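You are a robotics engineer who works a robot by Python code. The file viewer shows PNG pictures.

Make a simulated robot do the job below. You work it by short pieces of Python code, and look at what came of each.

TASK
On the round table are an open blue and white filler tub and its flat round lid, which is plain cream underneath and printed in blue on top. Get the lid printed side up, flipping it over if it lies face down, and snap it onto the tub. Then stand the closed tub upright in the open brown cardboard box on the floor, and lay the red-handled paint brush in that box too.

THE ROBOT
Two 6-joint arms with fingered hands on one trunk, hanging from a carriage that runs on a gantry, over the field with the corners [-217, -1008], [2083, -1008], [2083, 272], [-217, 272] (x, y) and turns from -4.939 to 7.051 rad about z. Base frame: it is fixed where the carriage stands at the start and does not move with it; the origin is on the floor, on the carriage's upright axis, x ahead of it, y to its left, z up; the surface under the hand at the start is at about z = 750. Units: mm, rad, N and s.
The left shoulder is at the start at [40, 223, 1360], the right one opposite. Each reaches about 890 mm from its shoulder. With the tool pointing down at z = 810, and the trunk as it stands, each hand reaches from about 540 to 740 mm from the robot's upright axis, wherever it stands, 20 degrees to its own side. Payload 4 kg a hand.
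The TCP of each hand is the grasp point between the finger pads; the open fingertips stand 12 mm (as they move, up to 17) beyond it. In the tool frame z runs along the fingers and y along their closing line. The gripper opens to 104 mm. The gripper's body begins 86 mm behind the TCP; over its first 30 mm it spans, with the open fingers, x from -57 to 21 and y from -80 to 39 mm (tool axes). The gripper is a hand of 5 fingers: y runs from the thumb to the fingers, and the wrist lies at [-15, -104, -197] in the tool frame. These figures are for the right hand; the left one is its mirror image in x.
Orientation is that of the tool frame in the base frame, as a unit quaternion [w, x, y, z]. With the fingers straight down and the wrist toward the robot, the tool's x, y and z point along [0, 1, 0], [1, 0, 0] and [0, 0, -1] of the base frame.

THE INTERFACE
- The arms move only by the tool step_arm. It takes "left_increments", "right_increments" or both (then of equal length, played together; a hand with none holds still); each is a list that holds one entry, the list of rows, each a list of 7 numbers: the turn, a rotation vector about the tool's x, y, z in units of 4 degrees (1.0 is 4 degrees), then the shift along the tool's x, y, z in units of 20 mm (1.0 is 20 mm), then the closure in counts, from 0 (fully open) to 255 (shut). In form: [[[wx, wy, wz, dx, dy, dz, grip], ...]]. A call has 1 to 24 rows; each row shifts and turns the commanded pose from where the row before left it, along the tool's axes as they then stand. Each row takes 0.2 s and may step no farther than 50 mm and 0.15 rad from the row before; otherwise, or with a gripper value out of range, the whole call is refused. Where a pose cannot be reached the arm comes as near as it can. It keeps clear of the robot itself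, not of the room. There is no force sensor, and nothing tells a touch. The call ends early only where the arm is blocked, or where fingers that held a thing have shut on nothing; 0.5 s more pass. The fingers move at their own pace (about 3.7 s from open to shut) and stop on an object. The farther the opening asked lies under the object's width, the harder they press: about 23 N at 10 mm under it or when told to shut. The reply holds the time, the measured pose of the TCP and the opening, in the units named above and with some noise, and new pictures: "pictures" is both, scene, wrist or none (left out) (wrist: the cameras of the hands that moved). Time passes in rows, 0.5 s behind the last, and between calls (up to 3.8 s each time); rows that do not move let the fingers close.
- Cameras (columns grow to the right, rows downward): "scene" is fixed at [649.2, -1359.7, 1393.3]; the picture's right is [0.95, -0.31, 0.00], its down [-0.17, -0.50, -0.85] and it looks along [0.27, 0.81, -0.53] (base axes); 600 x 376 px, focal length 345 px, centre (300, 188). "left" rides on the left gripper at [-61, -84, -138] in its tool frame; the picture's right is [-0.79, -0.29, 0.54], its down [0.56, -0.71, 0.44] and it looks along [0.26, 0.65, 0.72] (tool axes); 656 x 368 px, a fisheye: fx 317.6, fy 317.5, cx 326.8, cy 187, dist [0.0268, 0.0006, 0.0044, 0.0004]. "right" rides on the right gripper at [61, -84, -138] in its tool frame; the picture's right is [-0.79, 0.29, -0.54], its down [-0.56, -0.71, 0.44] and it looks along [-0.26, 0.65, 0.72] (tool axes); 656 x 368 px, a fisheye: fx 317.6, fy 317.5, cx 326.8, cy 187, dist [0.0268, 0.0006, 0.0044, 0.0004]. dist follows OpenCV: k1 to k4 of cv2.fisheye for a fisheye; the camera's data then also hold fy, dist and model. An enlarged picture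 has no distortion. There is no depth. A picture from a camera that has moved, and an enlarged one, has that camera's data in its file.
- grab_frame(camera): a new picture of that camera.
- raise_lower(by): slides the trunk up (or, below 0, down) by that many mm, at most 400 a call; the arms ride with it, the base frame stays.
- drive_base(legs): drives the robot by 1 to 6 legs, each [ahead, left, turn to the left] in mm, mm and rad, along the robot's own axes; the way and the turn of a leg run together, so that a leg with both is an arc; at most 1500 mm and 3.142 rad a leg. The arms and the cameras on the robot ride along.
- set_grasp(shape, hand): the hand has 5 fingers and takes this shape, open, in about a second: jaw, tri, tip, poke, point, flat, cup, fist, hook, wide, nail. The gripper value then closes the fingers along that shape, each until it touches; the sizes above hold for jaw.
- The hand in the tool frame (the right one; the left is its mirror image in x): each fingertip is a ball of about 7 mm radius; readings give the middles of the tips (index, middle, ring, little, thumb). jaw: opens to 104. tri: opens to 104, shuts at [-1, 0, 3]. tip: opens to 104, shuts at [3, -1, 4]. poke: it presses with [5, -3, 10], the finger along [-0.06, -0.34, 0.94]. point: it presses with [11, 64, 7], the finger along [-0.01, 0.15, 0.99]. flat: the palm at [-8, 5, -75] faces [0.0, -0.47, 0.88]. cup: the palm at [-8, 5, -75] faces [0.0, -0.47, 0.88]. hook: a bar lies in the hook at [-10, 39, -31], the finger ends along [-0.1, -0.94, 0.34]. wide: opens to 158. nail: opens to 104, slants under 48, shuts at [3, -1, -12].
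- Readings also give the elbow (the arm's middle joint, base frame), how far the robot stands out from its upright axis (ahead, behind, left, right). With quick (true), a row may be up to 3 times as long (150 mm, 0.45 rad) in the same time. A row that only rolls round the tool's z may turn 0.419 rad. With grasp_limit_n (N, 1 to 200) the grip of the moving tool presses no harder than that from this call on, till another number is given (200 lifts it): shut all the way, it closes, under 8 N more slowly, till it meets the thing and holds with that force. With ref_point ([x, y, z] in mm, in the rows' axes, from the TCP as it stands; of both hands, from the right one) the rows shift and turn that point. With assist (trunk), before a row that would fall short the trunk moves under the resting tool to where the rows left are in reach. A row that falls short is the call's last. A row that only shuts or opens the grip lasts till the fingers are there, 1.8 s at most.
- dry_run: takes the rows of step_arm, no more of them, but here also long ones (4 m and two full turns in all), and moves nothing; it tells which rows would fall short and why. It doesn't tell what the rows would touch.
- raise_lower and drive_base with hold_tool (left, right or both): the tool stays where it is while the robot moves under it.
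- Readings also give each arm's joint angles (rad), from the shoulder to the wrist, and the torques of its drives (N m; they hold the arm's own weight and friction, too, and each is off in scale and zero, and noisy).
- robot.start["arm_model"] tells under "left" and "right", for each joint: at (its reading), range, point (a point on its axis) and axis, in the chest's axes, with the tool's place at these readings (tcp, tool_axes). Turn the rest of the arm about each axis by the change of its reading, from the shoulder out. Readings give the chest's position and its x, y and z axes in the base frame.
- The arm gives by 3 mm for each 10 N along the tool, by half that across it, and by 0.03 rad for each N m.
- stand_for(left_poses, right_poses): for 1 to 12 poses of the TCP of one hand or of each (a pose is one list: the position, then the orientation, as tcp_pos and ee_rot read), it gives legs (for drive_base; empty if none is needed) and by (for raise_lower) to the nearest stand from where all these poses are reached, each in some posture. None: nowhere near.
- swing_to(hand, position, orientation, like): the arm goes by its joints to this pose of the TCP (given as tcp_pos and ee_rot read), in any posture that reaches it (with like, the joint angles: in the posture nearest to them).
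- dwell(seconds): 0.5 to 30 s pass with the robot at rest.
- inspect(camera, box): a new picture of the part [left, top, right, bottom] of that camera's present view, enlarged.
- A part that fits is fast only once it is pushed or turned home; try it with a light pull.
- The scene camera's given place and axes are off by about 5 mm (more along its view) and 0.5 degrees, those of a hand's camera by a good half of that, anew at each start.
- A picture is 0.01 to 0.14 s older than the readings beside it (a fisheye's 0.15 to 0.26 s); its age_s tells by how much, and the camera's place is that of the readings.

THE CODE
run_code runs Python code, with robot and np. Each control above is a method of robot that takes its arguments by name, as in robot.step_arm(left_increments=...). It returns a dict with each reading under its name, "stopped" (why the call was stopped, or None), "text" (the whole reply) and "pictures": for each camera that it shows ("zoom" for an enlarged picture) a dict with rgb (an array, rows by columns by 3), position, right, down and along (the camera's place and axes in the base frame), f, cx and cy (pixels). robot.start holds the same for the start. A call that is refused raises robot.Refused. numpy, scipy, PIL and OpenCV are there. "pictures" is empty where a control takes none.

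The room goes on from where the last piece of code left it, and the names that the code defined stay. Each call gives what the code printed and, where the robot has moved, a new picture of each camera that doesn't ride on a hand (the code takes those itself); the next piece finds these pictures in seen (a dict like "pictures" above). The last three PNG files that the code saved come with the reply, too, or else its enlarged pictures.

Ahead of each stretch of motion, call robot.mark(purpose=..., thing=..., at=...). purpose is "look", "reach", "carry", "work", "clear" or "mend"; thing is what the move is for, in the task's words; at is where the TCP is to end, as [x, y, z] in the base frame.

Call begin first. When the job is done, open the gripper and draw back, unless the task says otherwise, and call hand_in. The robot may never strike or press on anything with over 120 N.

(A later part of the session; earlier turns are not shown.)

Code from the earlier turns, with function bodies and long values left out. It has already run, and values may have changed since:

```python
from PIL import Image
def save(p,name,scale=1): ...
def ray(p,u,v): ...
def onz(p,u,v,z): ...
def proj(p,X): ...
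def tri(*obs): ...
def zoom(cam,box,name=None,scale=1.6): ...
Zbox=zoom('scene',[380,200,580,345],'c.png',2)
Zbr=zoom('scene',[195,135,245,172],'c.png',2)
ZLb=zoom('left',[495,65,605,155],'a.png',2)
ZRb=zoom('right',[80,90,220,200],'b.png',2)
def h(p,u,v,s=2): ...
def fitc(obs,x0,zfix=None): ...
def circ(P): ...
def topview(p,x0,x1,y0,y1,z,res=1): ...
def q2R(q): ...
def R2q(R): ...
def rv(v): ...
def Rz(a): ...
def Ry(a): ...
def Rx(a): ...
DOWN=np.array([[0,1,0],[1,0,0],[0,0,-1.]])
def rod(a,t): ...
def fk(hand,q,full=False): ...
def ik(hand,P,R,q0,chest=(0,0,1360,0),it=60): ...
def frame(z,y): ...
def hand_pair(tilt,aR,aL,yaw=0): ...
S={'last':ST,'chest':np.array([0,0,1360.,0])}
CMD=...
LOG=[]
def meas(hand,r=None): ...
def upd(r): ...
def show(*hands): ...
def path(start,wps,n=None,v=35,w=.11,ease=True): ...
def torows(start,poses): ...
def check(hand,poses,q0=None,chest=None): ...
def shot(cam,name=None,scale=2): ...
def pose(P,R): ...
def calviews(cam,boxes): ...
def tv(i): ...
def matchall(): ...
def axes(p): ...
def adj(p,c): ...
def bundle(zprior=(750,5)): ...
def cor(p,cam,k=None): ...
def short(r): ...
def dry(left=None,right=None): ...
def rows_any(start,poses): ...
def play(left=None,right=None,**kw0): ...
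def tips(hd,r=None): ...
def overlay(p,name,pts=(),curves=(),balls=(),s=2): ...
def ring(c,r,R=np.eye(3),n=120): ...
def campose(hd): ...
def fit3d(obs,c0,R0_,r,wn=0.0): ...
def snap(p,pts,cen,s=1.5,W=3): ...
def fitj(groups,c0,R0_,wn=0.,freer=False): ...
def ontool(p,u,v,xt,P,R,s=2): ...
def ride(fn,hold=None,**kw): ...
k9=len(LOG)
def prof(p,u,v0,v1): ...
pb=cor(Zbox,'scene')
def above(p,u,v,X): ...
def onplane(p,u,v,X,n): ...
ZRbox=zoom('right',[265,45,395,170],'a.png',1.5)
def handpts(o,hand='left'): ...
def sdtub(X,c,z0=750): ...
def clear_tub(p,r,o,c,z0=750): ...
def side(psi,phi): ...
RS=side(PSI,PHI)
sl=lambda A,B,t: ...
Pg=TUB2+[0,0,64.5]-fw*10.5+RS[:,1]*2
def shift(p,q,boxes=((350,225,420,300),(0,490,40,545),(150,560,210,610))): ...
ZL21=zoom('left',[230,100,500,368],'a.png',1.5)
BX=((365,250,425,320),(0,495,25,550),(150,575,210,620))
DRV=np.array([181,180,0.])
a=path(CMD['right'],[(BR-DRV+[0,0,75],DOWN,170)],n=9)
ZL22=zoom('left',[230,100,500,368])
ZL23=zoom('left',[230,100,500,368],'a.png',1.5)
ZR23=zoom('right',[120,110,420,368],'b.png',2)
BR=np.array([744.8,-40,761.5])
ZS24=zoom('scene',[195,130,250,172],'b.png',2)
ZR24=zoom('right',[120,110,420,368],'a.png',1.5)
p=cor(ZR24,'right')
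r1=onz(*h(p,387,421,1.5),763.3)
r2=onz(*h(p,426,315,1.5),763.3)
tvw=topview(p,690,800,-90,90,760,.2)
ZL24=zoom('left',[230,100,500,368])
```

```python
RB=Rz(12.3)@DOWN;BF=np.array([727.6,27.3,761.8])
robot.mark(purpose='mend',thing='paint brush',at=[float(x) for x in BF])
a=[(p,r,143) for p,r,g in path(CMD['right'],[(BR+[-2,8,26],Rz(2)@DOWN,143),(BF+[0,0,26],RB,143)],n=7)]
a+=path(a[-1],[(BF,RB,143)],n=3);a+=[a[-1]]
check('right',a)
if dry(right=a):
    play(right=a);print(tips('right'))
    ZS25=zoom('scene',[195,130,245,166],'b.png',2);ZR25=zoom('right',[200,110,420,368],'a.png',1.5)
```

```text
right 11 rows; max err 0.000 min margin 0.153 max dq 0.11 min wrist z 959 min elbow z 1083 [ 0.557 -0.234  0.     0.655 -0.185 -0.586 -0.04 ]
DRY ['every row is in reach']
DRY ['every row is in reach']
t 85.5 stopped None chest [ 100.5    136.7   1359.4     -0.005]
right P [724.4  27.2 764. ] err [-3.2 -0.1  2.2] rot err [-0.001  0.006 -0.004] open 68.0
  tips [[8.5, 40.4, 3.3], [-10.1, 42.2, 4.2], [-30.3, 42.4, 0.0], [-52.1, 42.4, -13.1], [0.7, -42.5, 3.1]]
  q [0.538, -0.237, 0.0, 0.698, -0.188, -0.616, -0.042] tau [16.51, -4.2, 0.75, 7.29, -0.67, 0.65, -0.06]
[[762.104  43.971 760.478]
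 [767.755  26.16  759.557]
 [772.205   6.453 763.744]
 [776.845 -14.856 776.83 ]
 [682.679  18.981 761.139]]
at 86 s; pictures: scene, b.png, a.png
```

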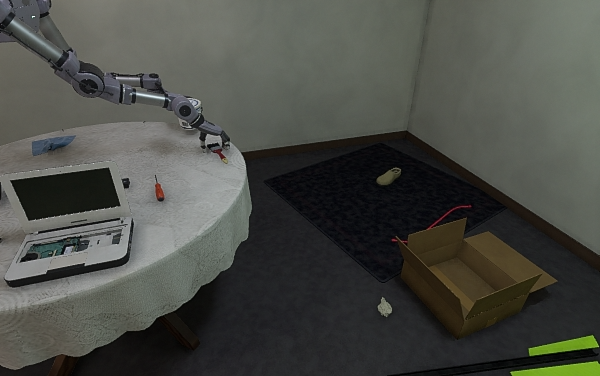

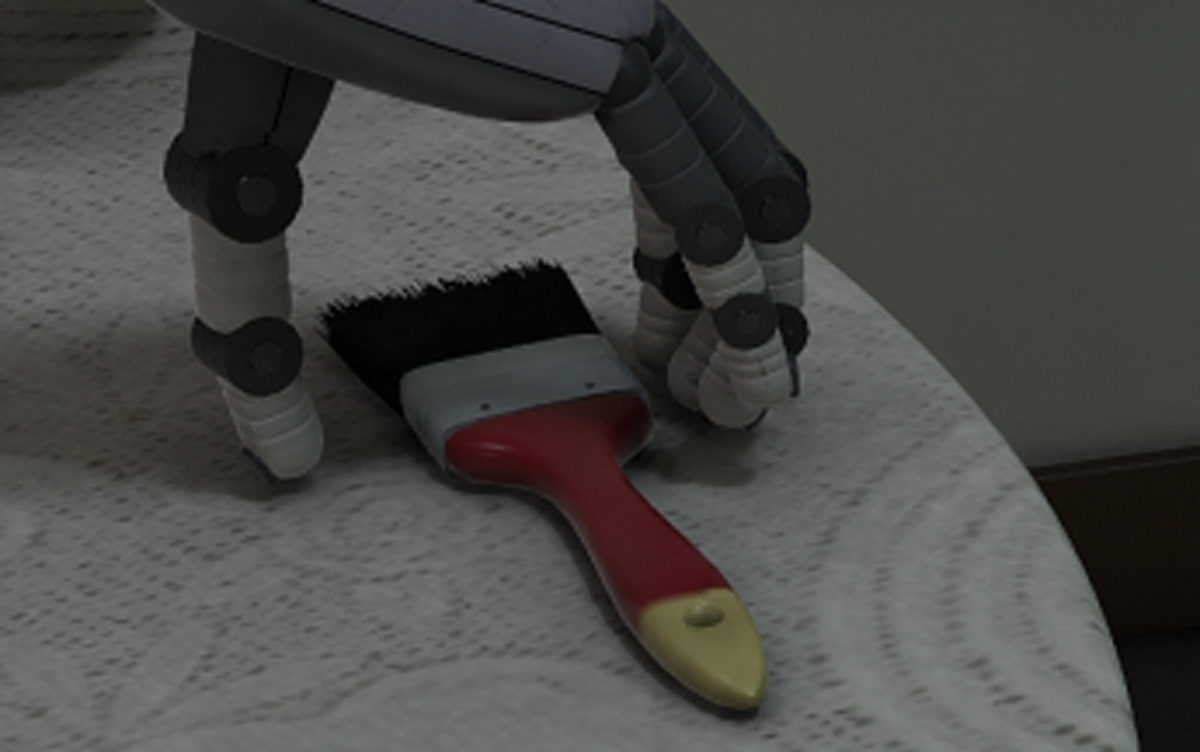

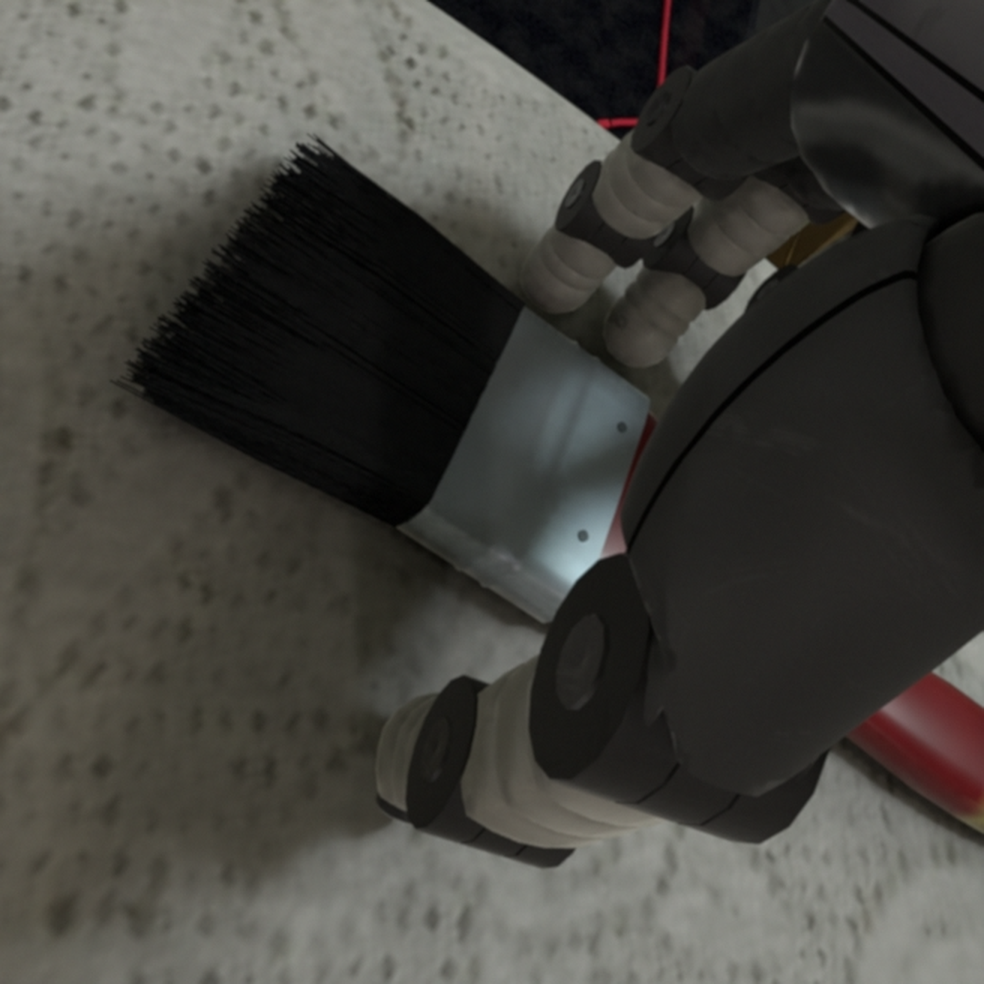

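```python
BF2=BF+[3,0.5,-2.3]
play(right=[(BF2,RB,155),(BF2,RB,165),(BF2,RB,192)]);print(tips('right'))
ZS26=zoom('scene',[195,130,245,166],'b.png',2);ZR26=zoom('right',[200,110,420,368],'a.png',1.5);ST26=dict(S['last'])
```

```text
DRY ['every row is in reach']
t 87.4 stopped None chest [ 100.6    136.7   1359.4     -0.005]
right P [727.7  28.5 760.1] err [-2.9  0.7  0.6] rot err [-0.002  0.004 -0.004] open 41.7
  tips [[7.7, 30.6, 3.4], [-10.1, 31.4, 4.3], [-27.4, 26.1, -0.8], [-49.6, 25.7, -11.3], [-0.4, -23.1, 1.8]]
  q [0.559, -0.236, 0.0, 0.653, -0.192, -0.588, -0.031] tau [16.3, -4.4, 0.27, 7.18, -0.53, 0.28, -0.06]
[[755.994  42.432 756.559]
 [760.501  25.193 755.673]
 [758.963   7.176 760.812]
 [763.264 -14.596 771.335]
 [705.189  23.267 758.401]]
at 87 s; pictures: scene, b.png, a.png
```

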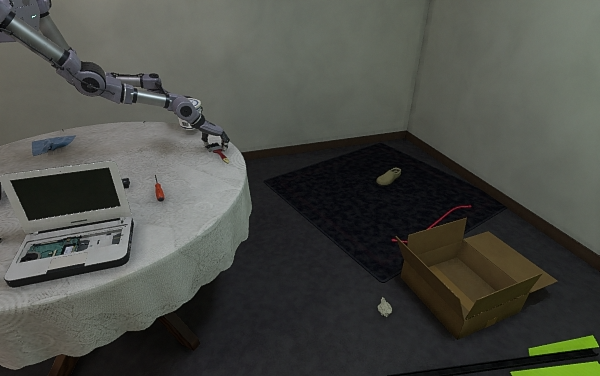

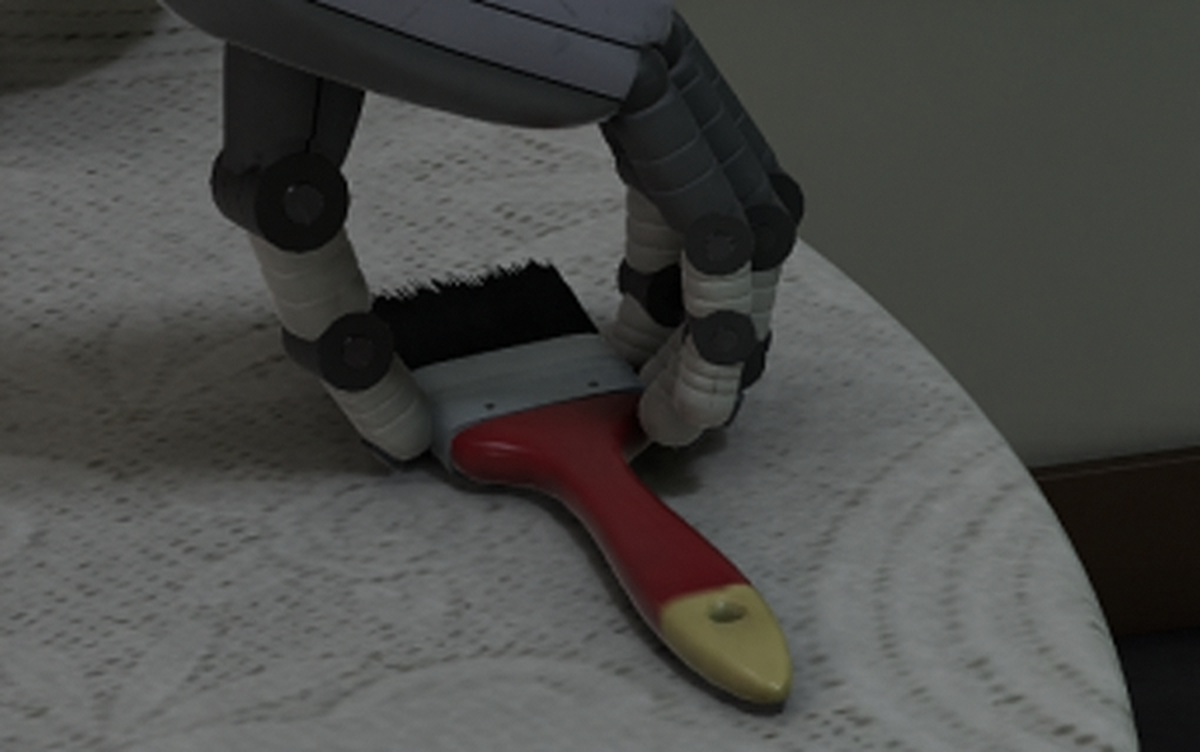

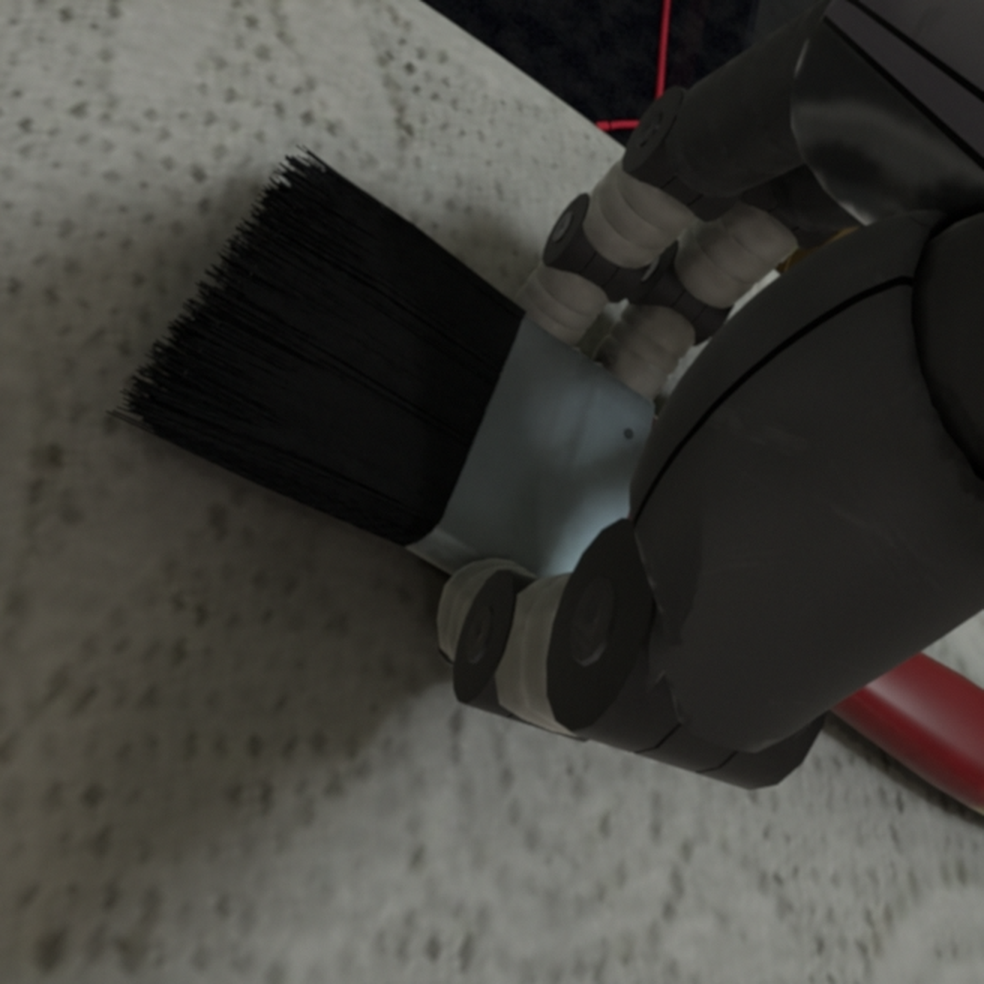

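```python
robot.mark(purpose='carry',thing='paint brush',at=[1800,-340,18])
play(right=[(BF2+[0,-d*d/150,d],RB,192) for d in (3,9,17,25,32)])
ZS27=zoom('scene',[195,125,245,161],'b.png',2);ZR27=zoom('right',[200,110,420,368],'a.png',1.5)
ZL27=zoom('left',[230,100,500,368]);print(shift(ZL21,ZL27,BX))
```

```text
DRY ['every row is in reach']
t 88.9 stopped None chest [ 100.4    136.7   1359.4     -0.005]
right P [728.2  21.6 794.2] err [-2.4    0.627  2.7  ] rot err [ 0.001  0.007 -0.005] open 41.4
  tips [[7.6, 29.1, 4.0], [-10.1, 29.8, 4.8], [-27.2, 23.1, -0.4], [-47.6, 24.6, -12.1], [1.2, -26.5, 2.7]]
  q [0.501, -0.243, 0.0, 0.869, -0.164, -0.747, -0.084] tau [17.52, -4.08, 0.56, 7.5, -0.84, 0.83, 0.06]
[(1, 2, 0.96), (1, 1, 0.89), (1, 1, 0.91)]
at 89 s; pictures: scene, b.png, a.png
```

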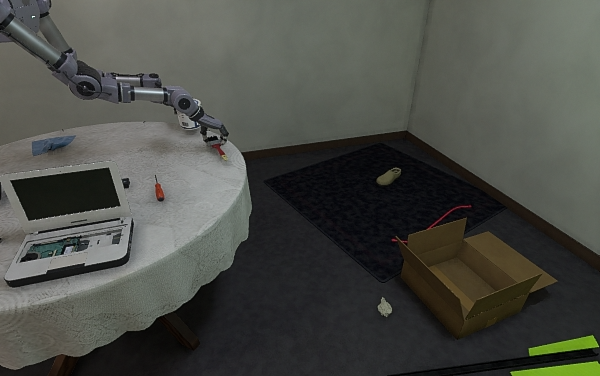

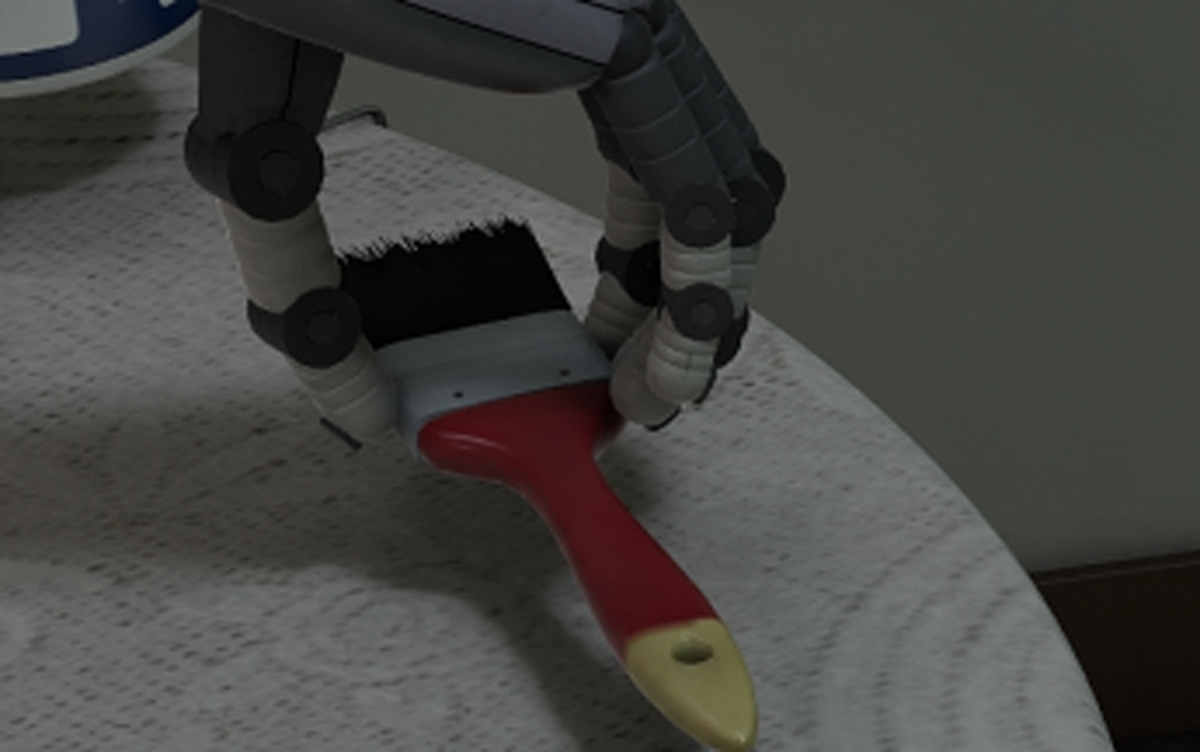

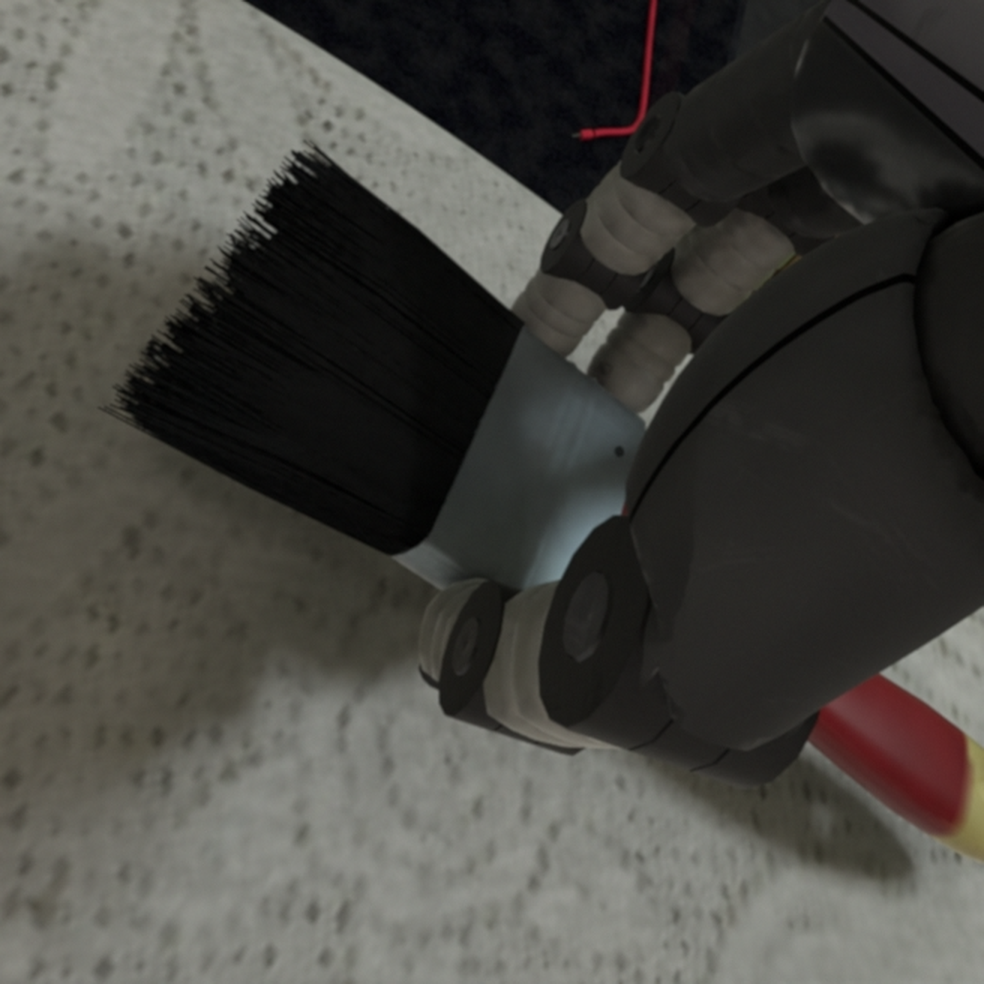

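```python
ch=S['chest'];RC=np.array([ch[0]+520,ch[1]-235,1000])
a=path(CMD['right'],[(RC,DOWN,197)],n=9);a=[(p,r,197) for p,r,g in a]
play(right=a)
ZR28=zoom('right',[200,110,420,368],'a.png',1.5)
pb=cor(Zbox,'scene');pr=cor(ZRbox,'right',k9);BXP={}
for nm,s,r in [('NWb',(189,398),(127,690)),('NWt',(208,309),(208,588)),('NEt',(512,204),(362,287)),('SEt',(855,482),(754,572)),('WfN',(164,187),(298,494)),('NfW',(229,182),(296,432)),('NfE',(531,92),(434,143)),('SfE',(924,380),(876,483)),('EfN',(643,162),(413,165)),('EfS',(1004,420),(784,445))]:
    X,e=tri(h(pb,*s),h(pr,*r,1.5));BXP[nm]=X;print(nm,X,np.round(e,1))
```

```text
DRY ["right hand would fall short: row 2, 3, 4, 5, 6, 7, 8, 9 (row 2: the arm would meet the robot's body; short by 23.0 mm and 0.017 rad; another posture of the arm reaches the last pose; with assist the robot looks for a place from which the rows are in reach)"]
Traceback (most recent call last):
  File "code59", line 4, in <module>
    play(right=a)
    ~~~~^^^^^^^^^
  File "code16", line 15, in play
    assert dry(left,right),'dry run falls short'
           ~~~^^^^^^^^^^^^
AssertionError: dry run falls short
at 89 s; pictures: scene
```

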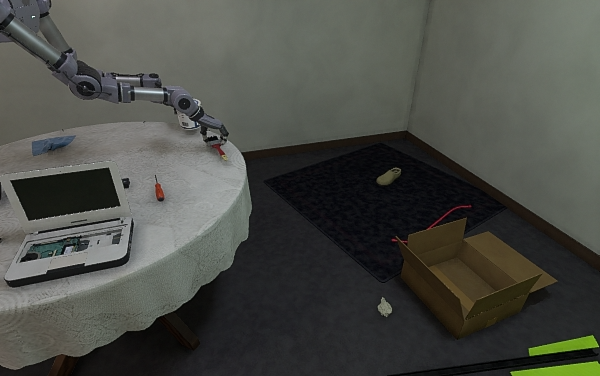

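```python
RC=np.array([ch[0]+530,ch[1]-255,1000])
a=path(CMD['right'],[([705,-40,850],RB,197),(RC,RB,197)],n=9);a=[(p,r,197) for p,r,g in a]
check('right',a);play(right=a)
ZR28=zoom('right',[200,110,420,368],'a.png',1.5)
pb=cor(Zbox,'scene');pr=cor(ZRbox,'right',k9);BXP={}
for nm,s,r in [('NWb',(189,398),(127,690)),('NWt',(208,309),(208,588)),('NEt',(512,204),(362,287)),('SEt',(855,482),(754,572)),('WfN',(164,187),(298,494)),('NfW',(229,182),(296,432)),('NfE',(531,92),(434,143)),('SfE',(924,380),(876,483)),('EfN',(643,162),(413,165)),('EfS',(1004,420),(784,445))]:
    X,e=tri(h(pb,*s),h(pr,*r,1.5));BXP[nm]=X;print(nm,X,np.round(e,1))
ZL28=zoom('left',[230,100,500,368]);print(shift(ZL21,ZL28,BX))
ZS28=zoom('scene',[160,90,220,135],'b.png',2);ST28=dict(S['last'])
```

```text
right 9 rows; max err 0.000 min margin 0.178 max dq 0.18 min wrist z 999 min elbow z 1037 [ 0.283  0.018  0.     1.95   0.148 -1.598 -0.167]
DRY ['every row is in reach']
t 91.2 stopped None chest [ 100.4    136.7   1359.4     -0.005]
right P [ 625.8 -118.  1000.3] err [-4.6  0.3  0.3] rot err [-0.002  0.004 -0.004] open 40.1
  tips [[8.1, 30.3, 3.9], [-10.1, 29.8, 4.8], [-27.2, 23.1, -0.4], [-47.6, 24.6, -12.1], [1.1, -24.2, 2.9]]
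  q [0.274, 0.017, 0.0, 1.965, 0.145, -1.609, -0.164] tau [13.86, 0.49, 0.37, 7.06, -0.43, 0.63, 0.03]
NWb [1597.903 -260.392    3.16 ] [1. 1.]
NWt [1595.557 -262.315  132.233] [1.5 1.5]
NEt [1988.328 -233.289  142.236] [1.2 1.2]
SEt [2026.377 -639.769  138.017] [2.5 2.5]
WfN [1509.937 -266.65   314.795] [0.4 0.4]
NfW [1599.968 -246.695  282.434] [0.3 0.3]
NfE [1986.656 -214.179  280.39 ] [0.2 0.2]
SfE [2020.624 -654.358  280.387] [1.2 1.2]
EfN [2187.306 -211.722  135.887] [0.2 0.2]
EfS [2224.495 -624.704  135.428] [1. 1.]
[(1, 2, 0.98), (0, 0, 0.88), (0, 1, 0.92)]
at 91 s; pictures: scene, a.png, b.png
```

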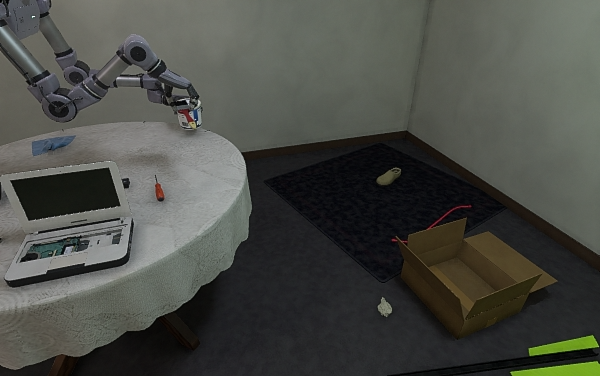

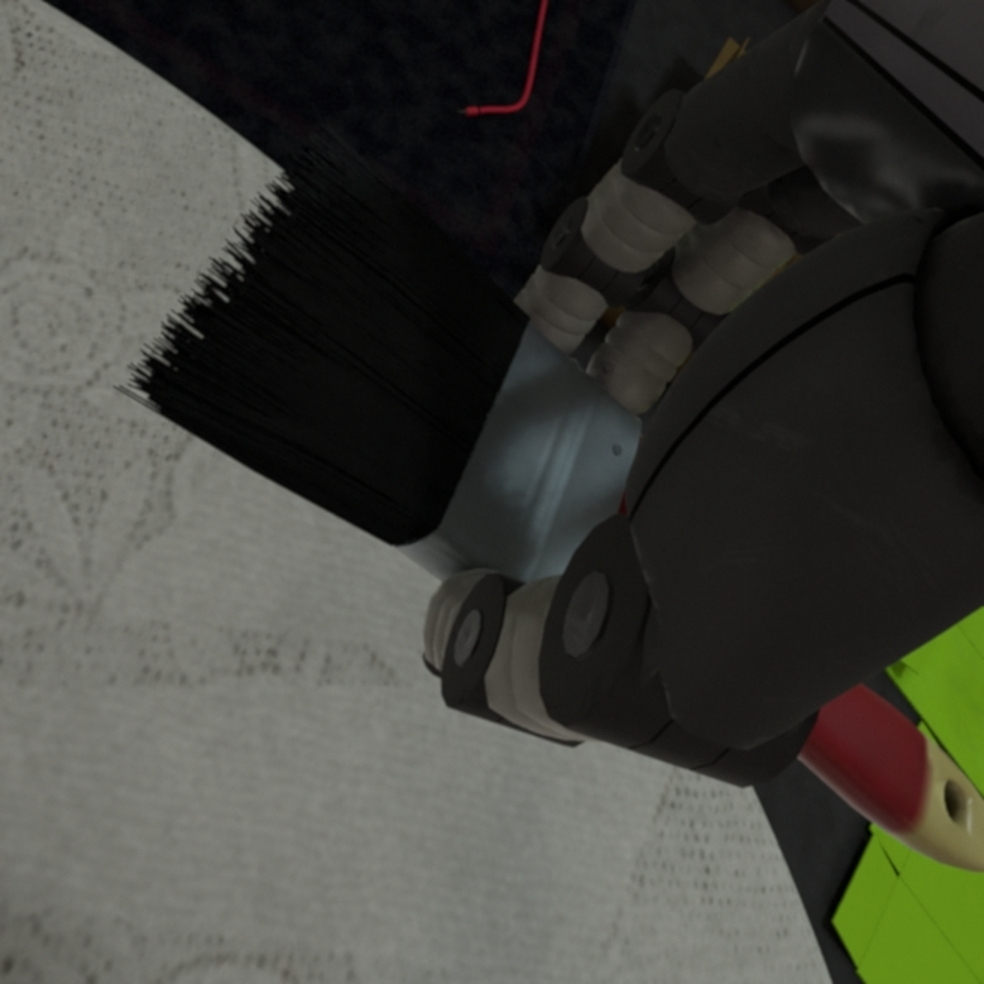

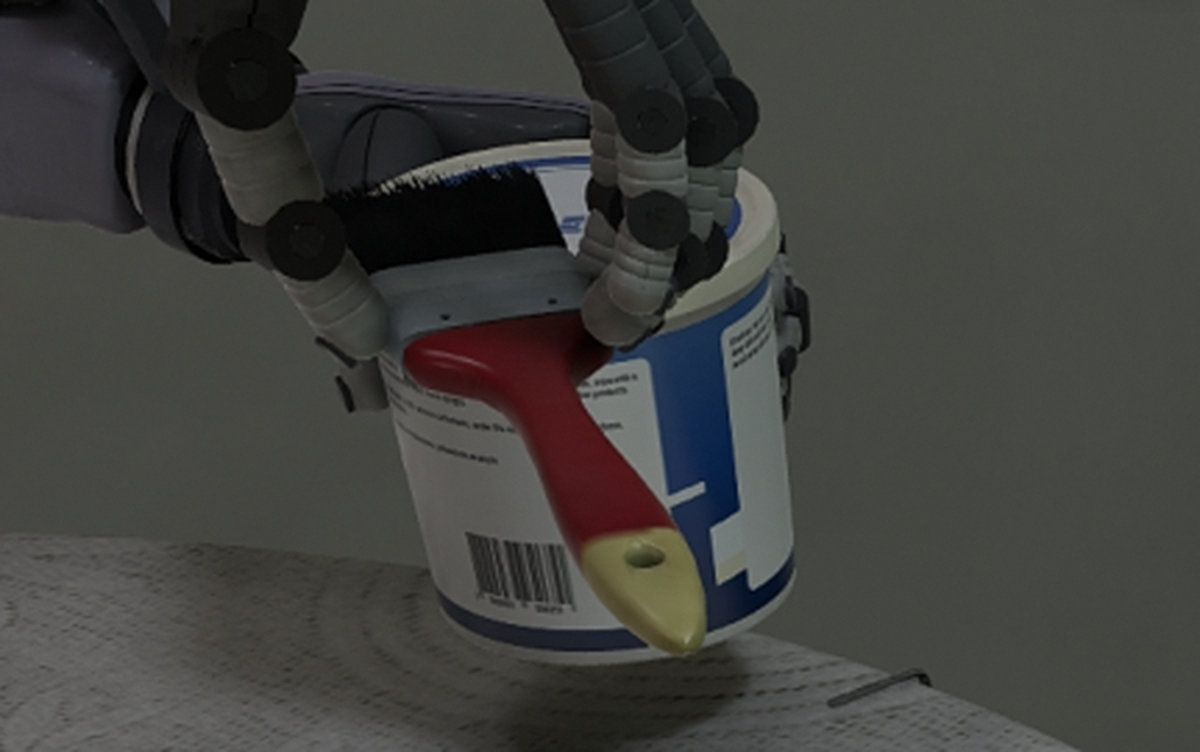

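```python
for pr_,ps_,st_,pp in [(ZR27,ZS27,LOG[-2],[((620,452),(564,372)),((965,765),(680,627))]),(ZR28,ZS28,ST28,[((617,450),(552,301)),((927,765),(635,535))])]:
    P,R=meas('right',st_);o=[R.T@(tri(h(cor(pr_,'right'),*a,1.5),h(cor(ps_,'scene'),*b))[0]-P) for a,b in pp];print(o,np.degrees(np.arctan2(o[1][2]-o[0][2],o[0][0]-o[1][0])))
BC=np.array([1811,-451,0.]);BRt=Rz(4.8)
def b2w(v): return BC+BRt@np.array(v,float)
HX,HY=197,206
def quad(a,b,c,n=40,m=16):
    a,b,c=map(np.array,(a,b,c));return (a+np.linspace(0,1,n)[:,None,None]*(b-a)+np.linspace(0,1,m)[None,:,None]*(c-a)).reshape(-1,3)
BOXP=np.vstack([quad((-HX+4,-HY,0),(-HX+4,HY,0),(-HX+4,-HY,136)),quad((HX-4,-HY,0),(HX-4,HY,0),(HX-4,-HY,140)),quad((-HX,HY-4,0),(HX,HY-4,0),(-HX,HY-4,136)),quad((-HX,-HY+4,0),(HX,-HY+4,0),(-HX,-HY+4,136)),
 quad((-HX,-HY,136),(-HX,HY,136),(-HX-86,-HY,315)),quad((HX,-HY,138),(HX,HY,138),(HX+200,-HY,138)),quad((-HX,HY-2,136),(HX,HY-2,136),(-HX,HY+13,282)),quad((-HX,-HY+2,136),(HX,-HY+2,136),(-HX,-HY-13,282))])@BRt.T+BC
print({k:np.round(BRt.T@(v-BC)) for k,v in BXP.items()})
from scipy.spatial import cKDTree
KD=cKDTree(BOXP)
def clear_box(hand,p,r,o,chest,q0):
    q,e,m,pts=ik(hand,p,r,q0,chest);H=handpts(o,hand);X=p+H[:,:3]@r.T;d=KD.query(X)[0]-H[:,3]
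    fa=np.array([pts[4]+(pts[3]-pts[4])*t for t in np.linspace(.2,1,8)]+[pts[2]]);df=KD.query(fa)[0]-np.r_[[45]*6,55,60,75]
    return dict(hand=round(float(d[:-1].min())),wrist=round(float(d[-1])),arm=round(float(df.min())),e=round(e,3),q=np.round(q,2),elb=np.round(pts[2]))
qn=np.array(S['last']['left_joint angles'])
TP=b2w([62,-98,0]);RS2=side(-75,17);fw2=np.array([np.cos(np.radians(-75)),np.sin(np.radians(-75)),0])
PP=TP-fw2*19+RS2[:,1]*5+[0,0,69];W=PP+RS2@[15,-104,-197];print(PP,W)
for dx,dy in [(40,250),(70,250),(100,250),(70,280),(100,280)]:
    chb=(W[0]-dx,W[1]-dy,747,0);print(dx,dy,chb,clear_box('left',PP,RS2,135,chb,qn),'\n   ',clear_box('left',PP-fw2*15+[0,0,40],RS2,135,chb,qn),'\n   ',clear_box('left',PP+[0,0,90],RS2,135,chb,qn))
```

```text
[array([-12.027,  11.792,  -0.178]), array([-109.741,    1.763,   11.328])] 6.71605911283515
[array([-11.931,  14.099,   0.519]), array([-107.38 ,    3.46 ,   17.935])] 10.340778570180099
{'NWb': array([-196.,  208.,    3.]), 'NWt': array([-199.,  206.,  132.]), 'NEt': array([195., 202., 142.]), 'SEt': array([ 199., -206.,  138.]), 'WfN': array([-285.,  209.,  315.]), 'NfW': array([-193.,  221.,  282.]), 'NfE': array([195., 221., 280.]), 'SfE': array([ 192., -220.,  280.]), 'EfN': array([395., 207., 136.]), 'EfS': array([ 398., -208.,  135.])}
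[1880.895 -523.822   69.   ] [1730.544 -364.53   112.253]
40 250 (np.float64(1690.5442496772262), np.float64(-614.5298940456985), 747, 0) {'hand': 50, 'wrist': 44, 'arm': 42, 'e': 0.0, 'q': array([-0.37,  0.12,  0.  ,  0.92,  2.38, -0.98, -1.29]), 'elb': array([1634., -349.,  418.])} 
    {'hand': 53, 'wrist': 31, 'arm': 37, 'e': 0.0, 'q': array([-0.53,  0.17,  0.  ,  1.25,  2.34, -0.86, -1.14]), 'elb': array([1584., -335.,  439.])} 
    {'hand': 51, 'wrist': 52, 'arm': 44, 'e': 0.0, 'q': array([-0.67,  0.15,  0.  ,  1.57,  2.2 , -0.72, -0.96]), 'elb': array([1542., -340.,  462.])}
70 250 (np.float64(1660.5442496772262), np.float64(-614.5298940456985), 747, 0) {'hand': 50, 'wrist': 44, 'arm': 41, 'e': 0.0, 'q': array([-0.32,  0.12,  0.  ,  0.92,  2.35, -0.94, -1.24]), 'elb': array([1620., -350.,  413.])} 
    {'hand': 53, 'wrist': 31, 'arm': 36, 'e': 0.0, 'q': array([-0.48,  0.16,  0.  ,  1.25,  2.29, -0.82, -1.08]), 'elb': array([1569., -336.,  432.])} 
    {'hand': 51, 'wrist': 52, 'arm': 32, 'e': 0.0, 'q': array([-0.62,  0.14,  0.  ,  1.57,  2.13, -0.69, -0.88]), 'elb': array([1528., -343.,  452.])}
100 250 (np.float64(1630.5442496772262), np.float64(-614.5298940456985), 747, 0) {'hand': 50, 'wrist': 44, 'arm': 40, 'e': 0.0, 'q': array([-0.27,  0.12,  0.  ,  0.9 ,  2.32, -0.92, -1.21]), 'elb': array([1609., -351.,  409.])} 
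    {'hand': 53, 'wrist': 31, 'arm': 32, 'e': 0.0, 'q': array([-0.43,  0.16,  0.  ,  1.24,  2.25, -0.8 , -1.02]), 'elb': array([1557., -338.,  425.])} 
    {'hand': 51, 'wrist': 52, 'arm': 21, 'e': 0.0, 'q': array([-0.56,  0.13,  0.  ,  1.57,  2.06, -0.67, -0.8 ]), 'elb': array([1516., -347.,  442.])}
70 280 (np.float64(1660.5442496772262), np.float64(-644.5298940456985), 747, 0) {'hand': 50, 'wrist': 44, 'arm': 49, 'e': 0.0, 'q': array([-0.31,  0.17,  0.  ,  0.89,  2.38, -0.98, -1.23]), 'elb': array([1625., -363.,  415.])} 
    {'hand': 53, 'wrist': 31, 'arm': 41, 'e': 0.0, 'q': array([-0.48,  0.22,  0.  ,  1.22,  2.35, -0.85, -1.08]), 'elb': array([1574., -346.,  435.])} 
    {'hand': 51, 'wrist': 52, 'arm': 36, 'e': 0.0, 'q': array([-0.61,  0.22,  0.  ,  1.55,  2.23, -0.7 , -0.9 ]), 'elb': array([1532., -346.,  455.])}
100 280 (np.float64(1630.5442496772262), np.float64(-644.5298940456985), 747, 0) {'hand': 50, 'wrist': 44, 'arm': 49, 'e': 0.0, 'q': array([-0.26,  0.17,  0.  ,  0.87,  2.35, -0.96, -1.19]), 'elb': array([1614., -364.,  411.])} 
    {'hand': 53, 'wrist': 31, 'arm': 35, 'e': 0.0, 'q': array([-0.42,  0.22,  0.  ,  1.21,  2.31, -0.83, -1.03]), 'elb': array([1561., -348.,  428.])} 
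    {'hand': 51, 'wrist': 52, 'arm': 25, 'e': 0.0, 'q': array([-0.55,  0.21,  0.  ,  1.54,  2.16, -0.68, -0.82]), 'elb': array([1519., -350.,  445.])}
at 91 s; pictures: none, as the robot has not moved
```

```python
play(right=[(CMD['right'][0],RB,205)])
ZR29=zoom('right',[200,110,420,368],'a.png',1.5)
BXR=((615,510,655,555),(80,200,160,280),(395,285,425,315))
print(shift(ZR28,ZR29,BXR))
```

```text
DRY ['every row is in reach']
t 91.9 stopped None chest [ 100.5    136.7   1359.4     -0.005]
right P [ 626.2 -118.2 1000.1] err [-4.2  0.1  0.1] rot err [-0.002  0.007 -0.004] open 38.1
  tips [[8.1, 30.3, 3.9], [-10.1, 29.8, 4.8], [-27.2, 23.1, -0.4], [-48.3, 23.8, -11.2], [0.5, -22.8, 3.0]]
  q [0.276, 0.017, 0.0, 1.963, 0.145, -1.609, -0.162] tau [13.11, 0.59, 0.59, 7.47, -0.37, 0.76, -0.06]
[(-2, -6, 0.94), (3, -1, 0.99), (0, -1, 0.96)]
at 92 s; pictures: scene, a.png
```

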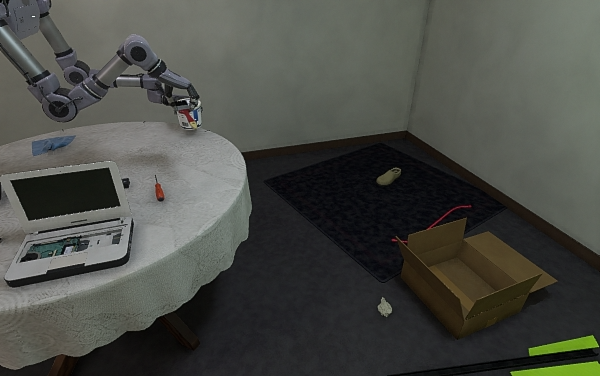

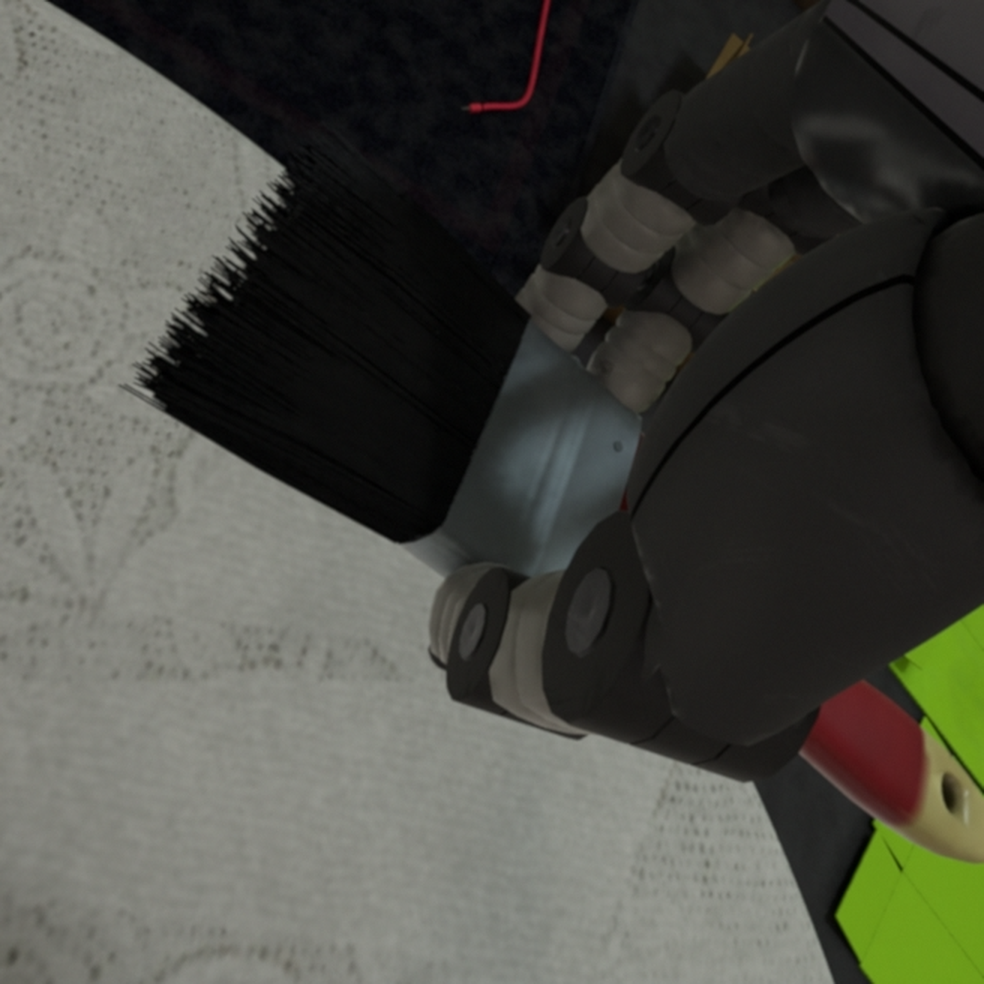

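```python
robot.mark(purpose='carry',thing='tub',at=[float(x) for x in PP])
d=rv([0,0,-S['chest'][3]])@(np.array([1663,-635,0])-S['chest'][:3])
ride(robot.drive_base,legs=[[float(d[0]/2),float(d[1]/2),0]]*2)
ZL30=zoom('left',[230,100,500,368],'a.png',1.2);ZR30=zoom('right',[200,110,420,368],'b.png',1.2)
print(shift(ZL21,ZL30,BX),shift(ZR29,ZR30,BXR))
```

```text
t 101.4 stopped None chest [1673.3  -623.5  1360.      0.02]
left P [2216.3 -468.4  856.4] err [-0.191 -0.616 -1.2  ] rot err [0.001 0.001 0.001] open 96.8
  tips [[-9.5, 48.1, 4.4], [10.6, 46.6, 4.5], [28.8, 45.7, 1.1], [51.2, 38.9, -11.5], [1.1, -61.7, 0.0]]
  q [0.105, 0.164, 0.0, 1.353, 1.497, -0.709, -0.073] tau [15.82, 2.23, 1.24, 5.51, 1.11, 0.19, 0.32]
right P [2205.  -865.1  999.2] err [-4.201 -0.014  0.1  ] rot err [-0.002  0.007 -0.004] open 38.6
  tips [[8.5, 29.5, 3.8], [-10.1, 29.8, 4.8], [-27.2, 23.1, -0.4], [-48.3, 23.8, -11.2], [1.1, -24.2, 3.3]]
  q [0.276, 0.017, 0.0, 1.963, 0.145, -1.609, -0.162] tau [13.81, 0.28, 0.41, 7.17, -0.57, 0.75, 0.0]
[(1, 2, 0.94), (0, 1, 0.94), (1, 1, 0.9)] [(-526, 66, 0.5), (316, -138, 0.87), (-7, -202, 0.86)]
at 101 s; pictures: scene, a.png, b.png
```

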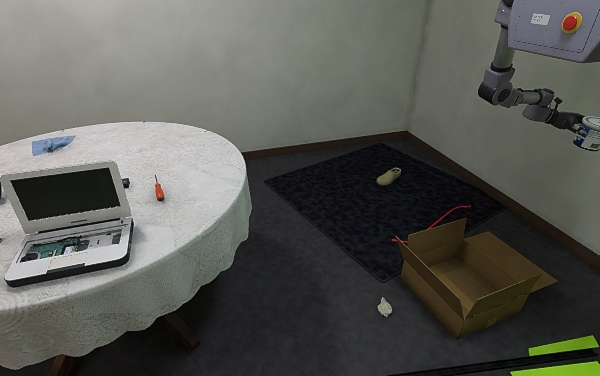

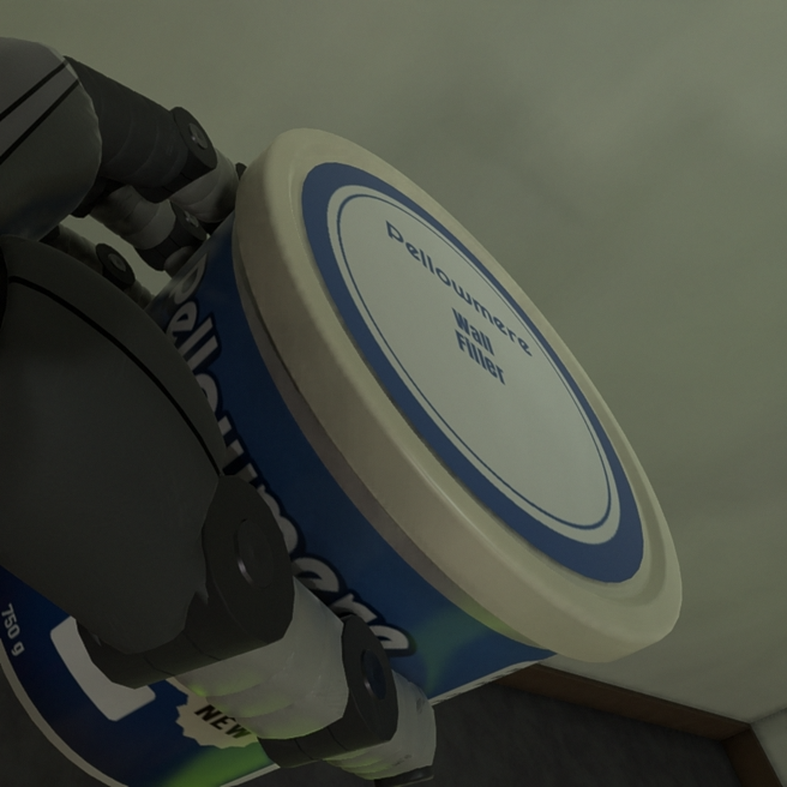

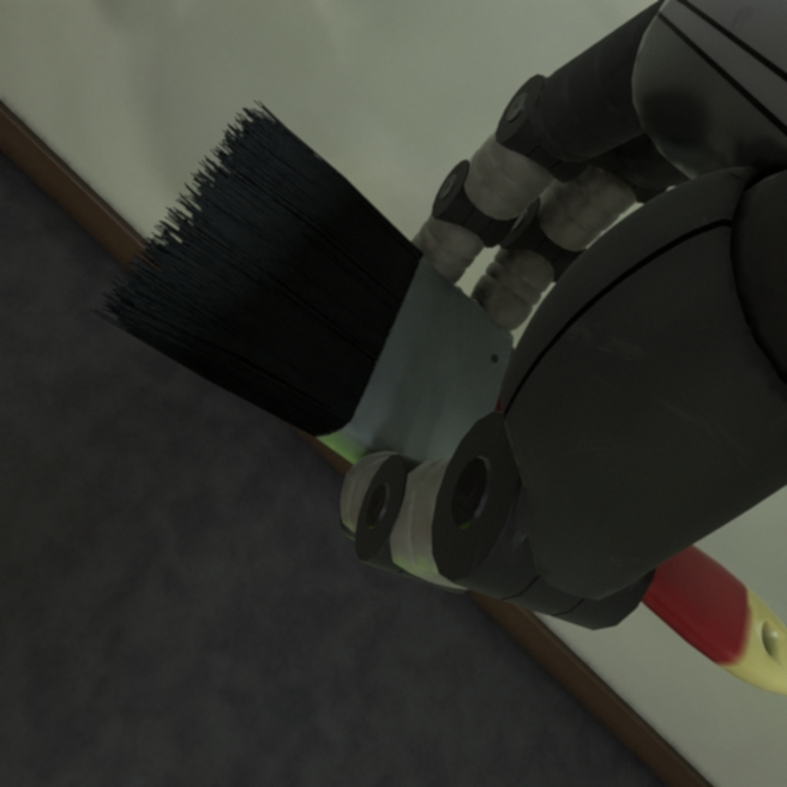

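```python
a=path(CMD['left'],[(PP+[0,0,613+42],RS2,255)],n=13);check('left',a);play(left=a)
for dz in (400,450,500,550,613):
    c_=S['chest']-[0,0,dz,0];P,R=meas('left');print(dz,clear_box('left',P-[0,0,dz],R,104,c_,np.array(S['last']['left_joint angles'])))
P,R=meas('right');print(clear_box('right',P-[0,0,613],R,104,c_,np.array(S['last']['right_joint angles'])))
ride(robot.raise_lower,by=-400)
L31=shot('left');overlay(cor(L31,'left'),'a.png',pts=list(BXP.values())+[b2w([HX,-HY,4]),b2w([-HX,-HY,4]),b2w([-HX,-HY,136])],curves=[ring(TP+[0,0,4],49)])
ZS31=zoom('scene',[380,130,600,345]);overlay(cor(ZS31,'scene'),'b.png',balls=tips('left'))
```

```text
left 13 rows; max err 0.000 min margin 0.547 max dq 0.11 min wrist z 767 min elbow z 1019 [-0.498  0.146  0.     1.274  2.258 -0.825 -1.067]
DRY ['every row is in reach']
t 104.5 stopped None chest [1673.5  -623.4  1360.      0.02]
left P [1881.1 -523.6  726.2] err [0.205 0.222 2.2  ] rot err [0.    0.005 0.001] open 96.8
  tips [[-9.5, 48.1, 4.4], [10.6, 46.6, 4.5], [28.8, 45.7, 1.1], [51.2, 38.9, -11.5], [1.1, -61.7, 0.0]]
  q [-0.51, 0.147, 0.0, 1.299, 2.246, -0.813, -1.051] tau [-2.0, 1.04, 0.69, 3.47, 1.29, -2.89, 0.39]
400 {'hand': 128, 'wrist': 89, 'arm': 129, 'e': 0.0, 'q': array([-0.51,  0.15,  0.  ,  1.3 ,  2.25, -0.81, -1.05]), 'elb': array([1569., -352.,  648.])}
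450 {'hand': 113, 'wrist': 67, 'arm': 97, 'e': 0.0, 'q': array([-0.51,  0.15,  0.  ,  1.3 ,  2.25, -0.81, -1.05]), 'elb': array([1569., -352.,  598.])}
500 {'hand': 83, 'wrist': 59, 'arm': 78, 'e': 0.0, 'q': array([-0.51,  0.15,  0.  ,  1.3 ,  2.25, -0.81, -1.05]), 'elb': array([1569., -352.,  548.])}
550 {'hand': 66, 'wrist': 54, 'arm': 69, 'e': 0.0, 'q': array([-0.51,  0.15,  0.  ,  1.3 ,  2.25, -0.81, -1.05]), 'elb': array([1569., -352.,  498.])}
613 {'hand': 64, 'wrist': 46, 'arm': 42, 'e': 0.0, 'q': array([-0.51,  0.15,  0.  ,  1.3 ,  2.25, -0.81, -1.05]), 'elb': array([1569., -352.,  435.])}
{'hand': 269, 'wrist': 337, 'arm': 154, 'e': 0.0, 'q': array([ 0.27,  0.02,  0.  ,  1.96,  0.14, -1.61, -0.16]), 'elb': array([1840., -849.,  424.])}
t 109.9 stopped None chest [1672.4  -623.9   960.6     0.02]
left P [1881.1 -523.8  326.6] err [0.205 0.221 2.2  ] rot err [0.001 0.005 0.001] open 96.3
  tips [[-9.5, 48.1, 4.4], [10.6, 46.6, 4.5], [28.8, 45.7, 1.1], [51.2, 38.9, -11.5], [1.1, -61.7, 0.0]]
  q [-0.51, 0.148, 0.0, 1.3, 2.243, -0.812, -1.045] tau [-1.98, 0.1, 1.41, 3.31, 1.34, -2.9, 0.36]
right P [2205.4 -866.1  600.8] err [-3.801 -0.02   0.3  ] rot err [-0.002  0.007 -0.005] open 38.6
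  tips [[8.5, 29.5, 3.8], [-10.1, 29.8, 4.8], [-27.2, 23.1, -0.4], [-48.3, 23.8, -11.2], [1.1, -24.2, 3.3]]
  q [0.278, 0.019, 0.0, 1.963, 0.147, -1.611, -0.162] tau [12.5, 0.99, 0.55, 7.41, -0.42, 0.75, 0.04]
at 110 s; pictures: scene, a.png, b.png
```

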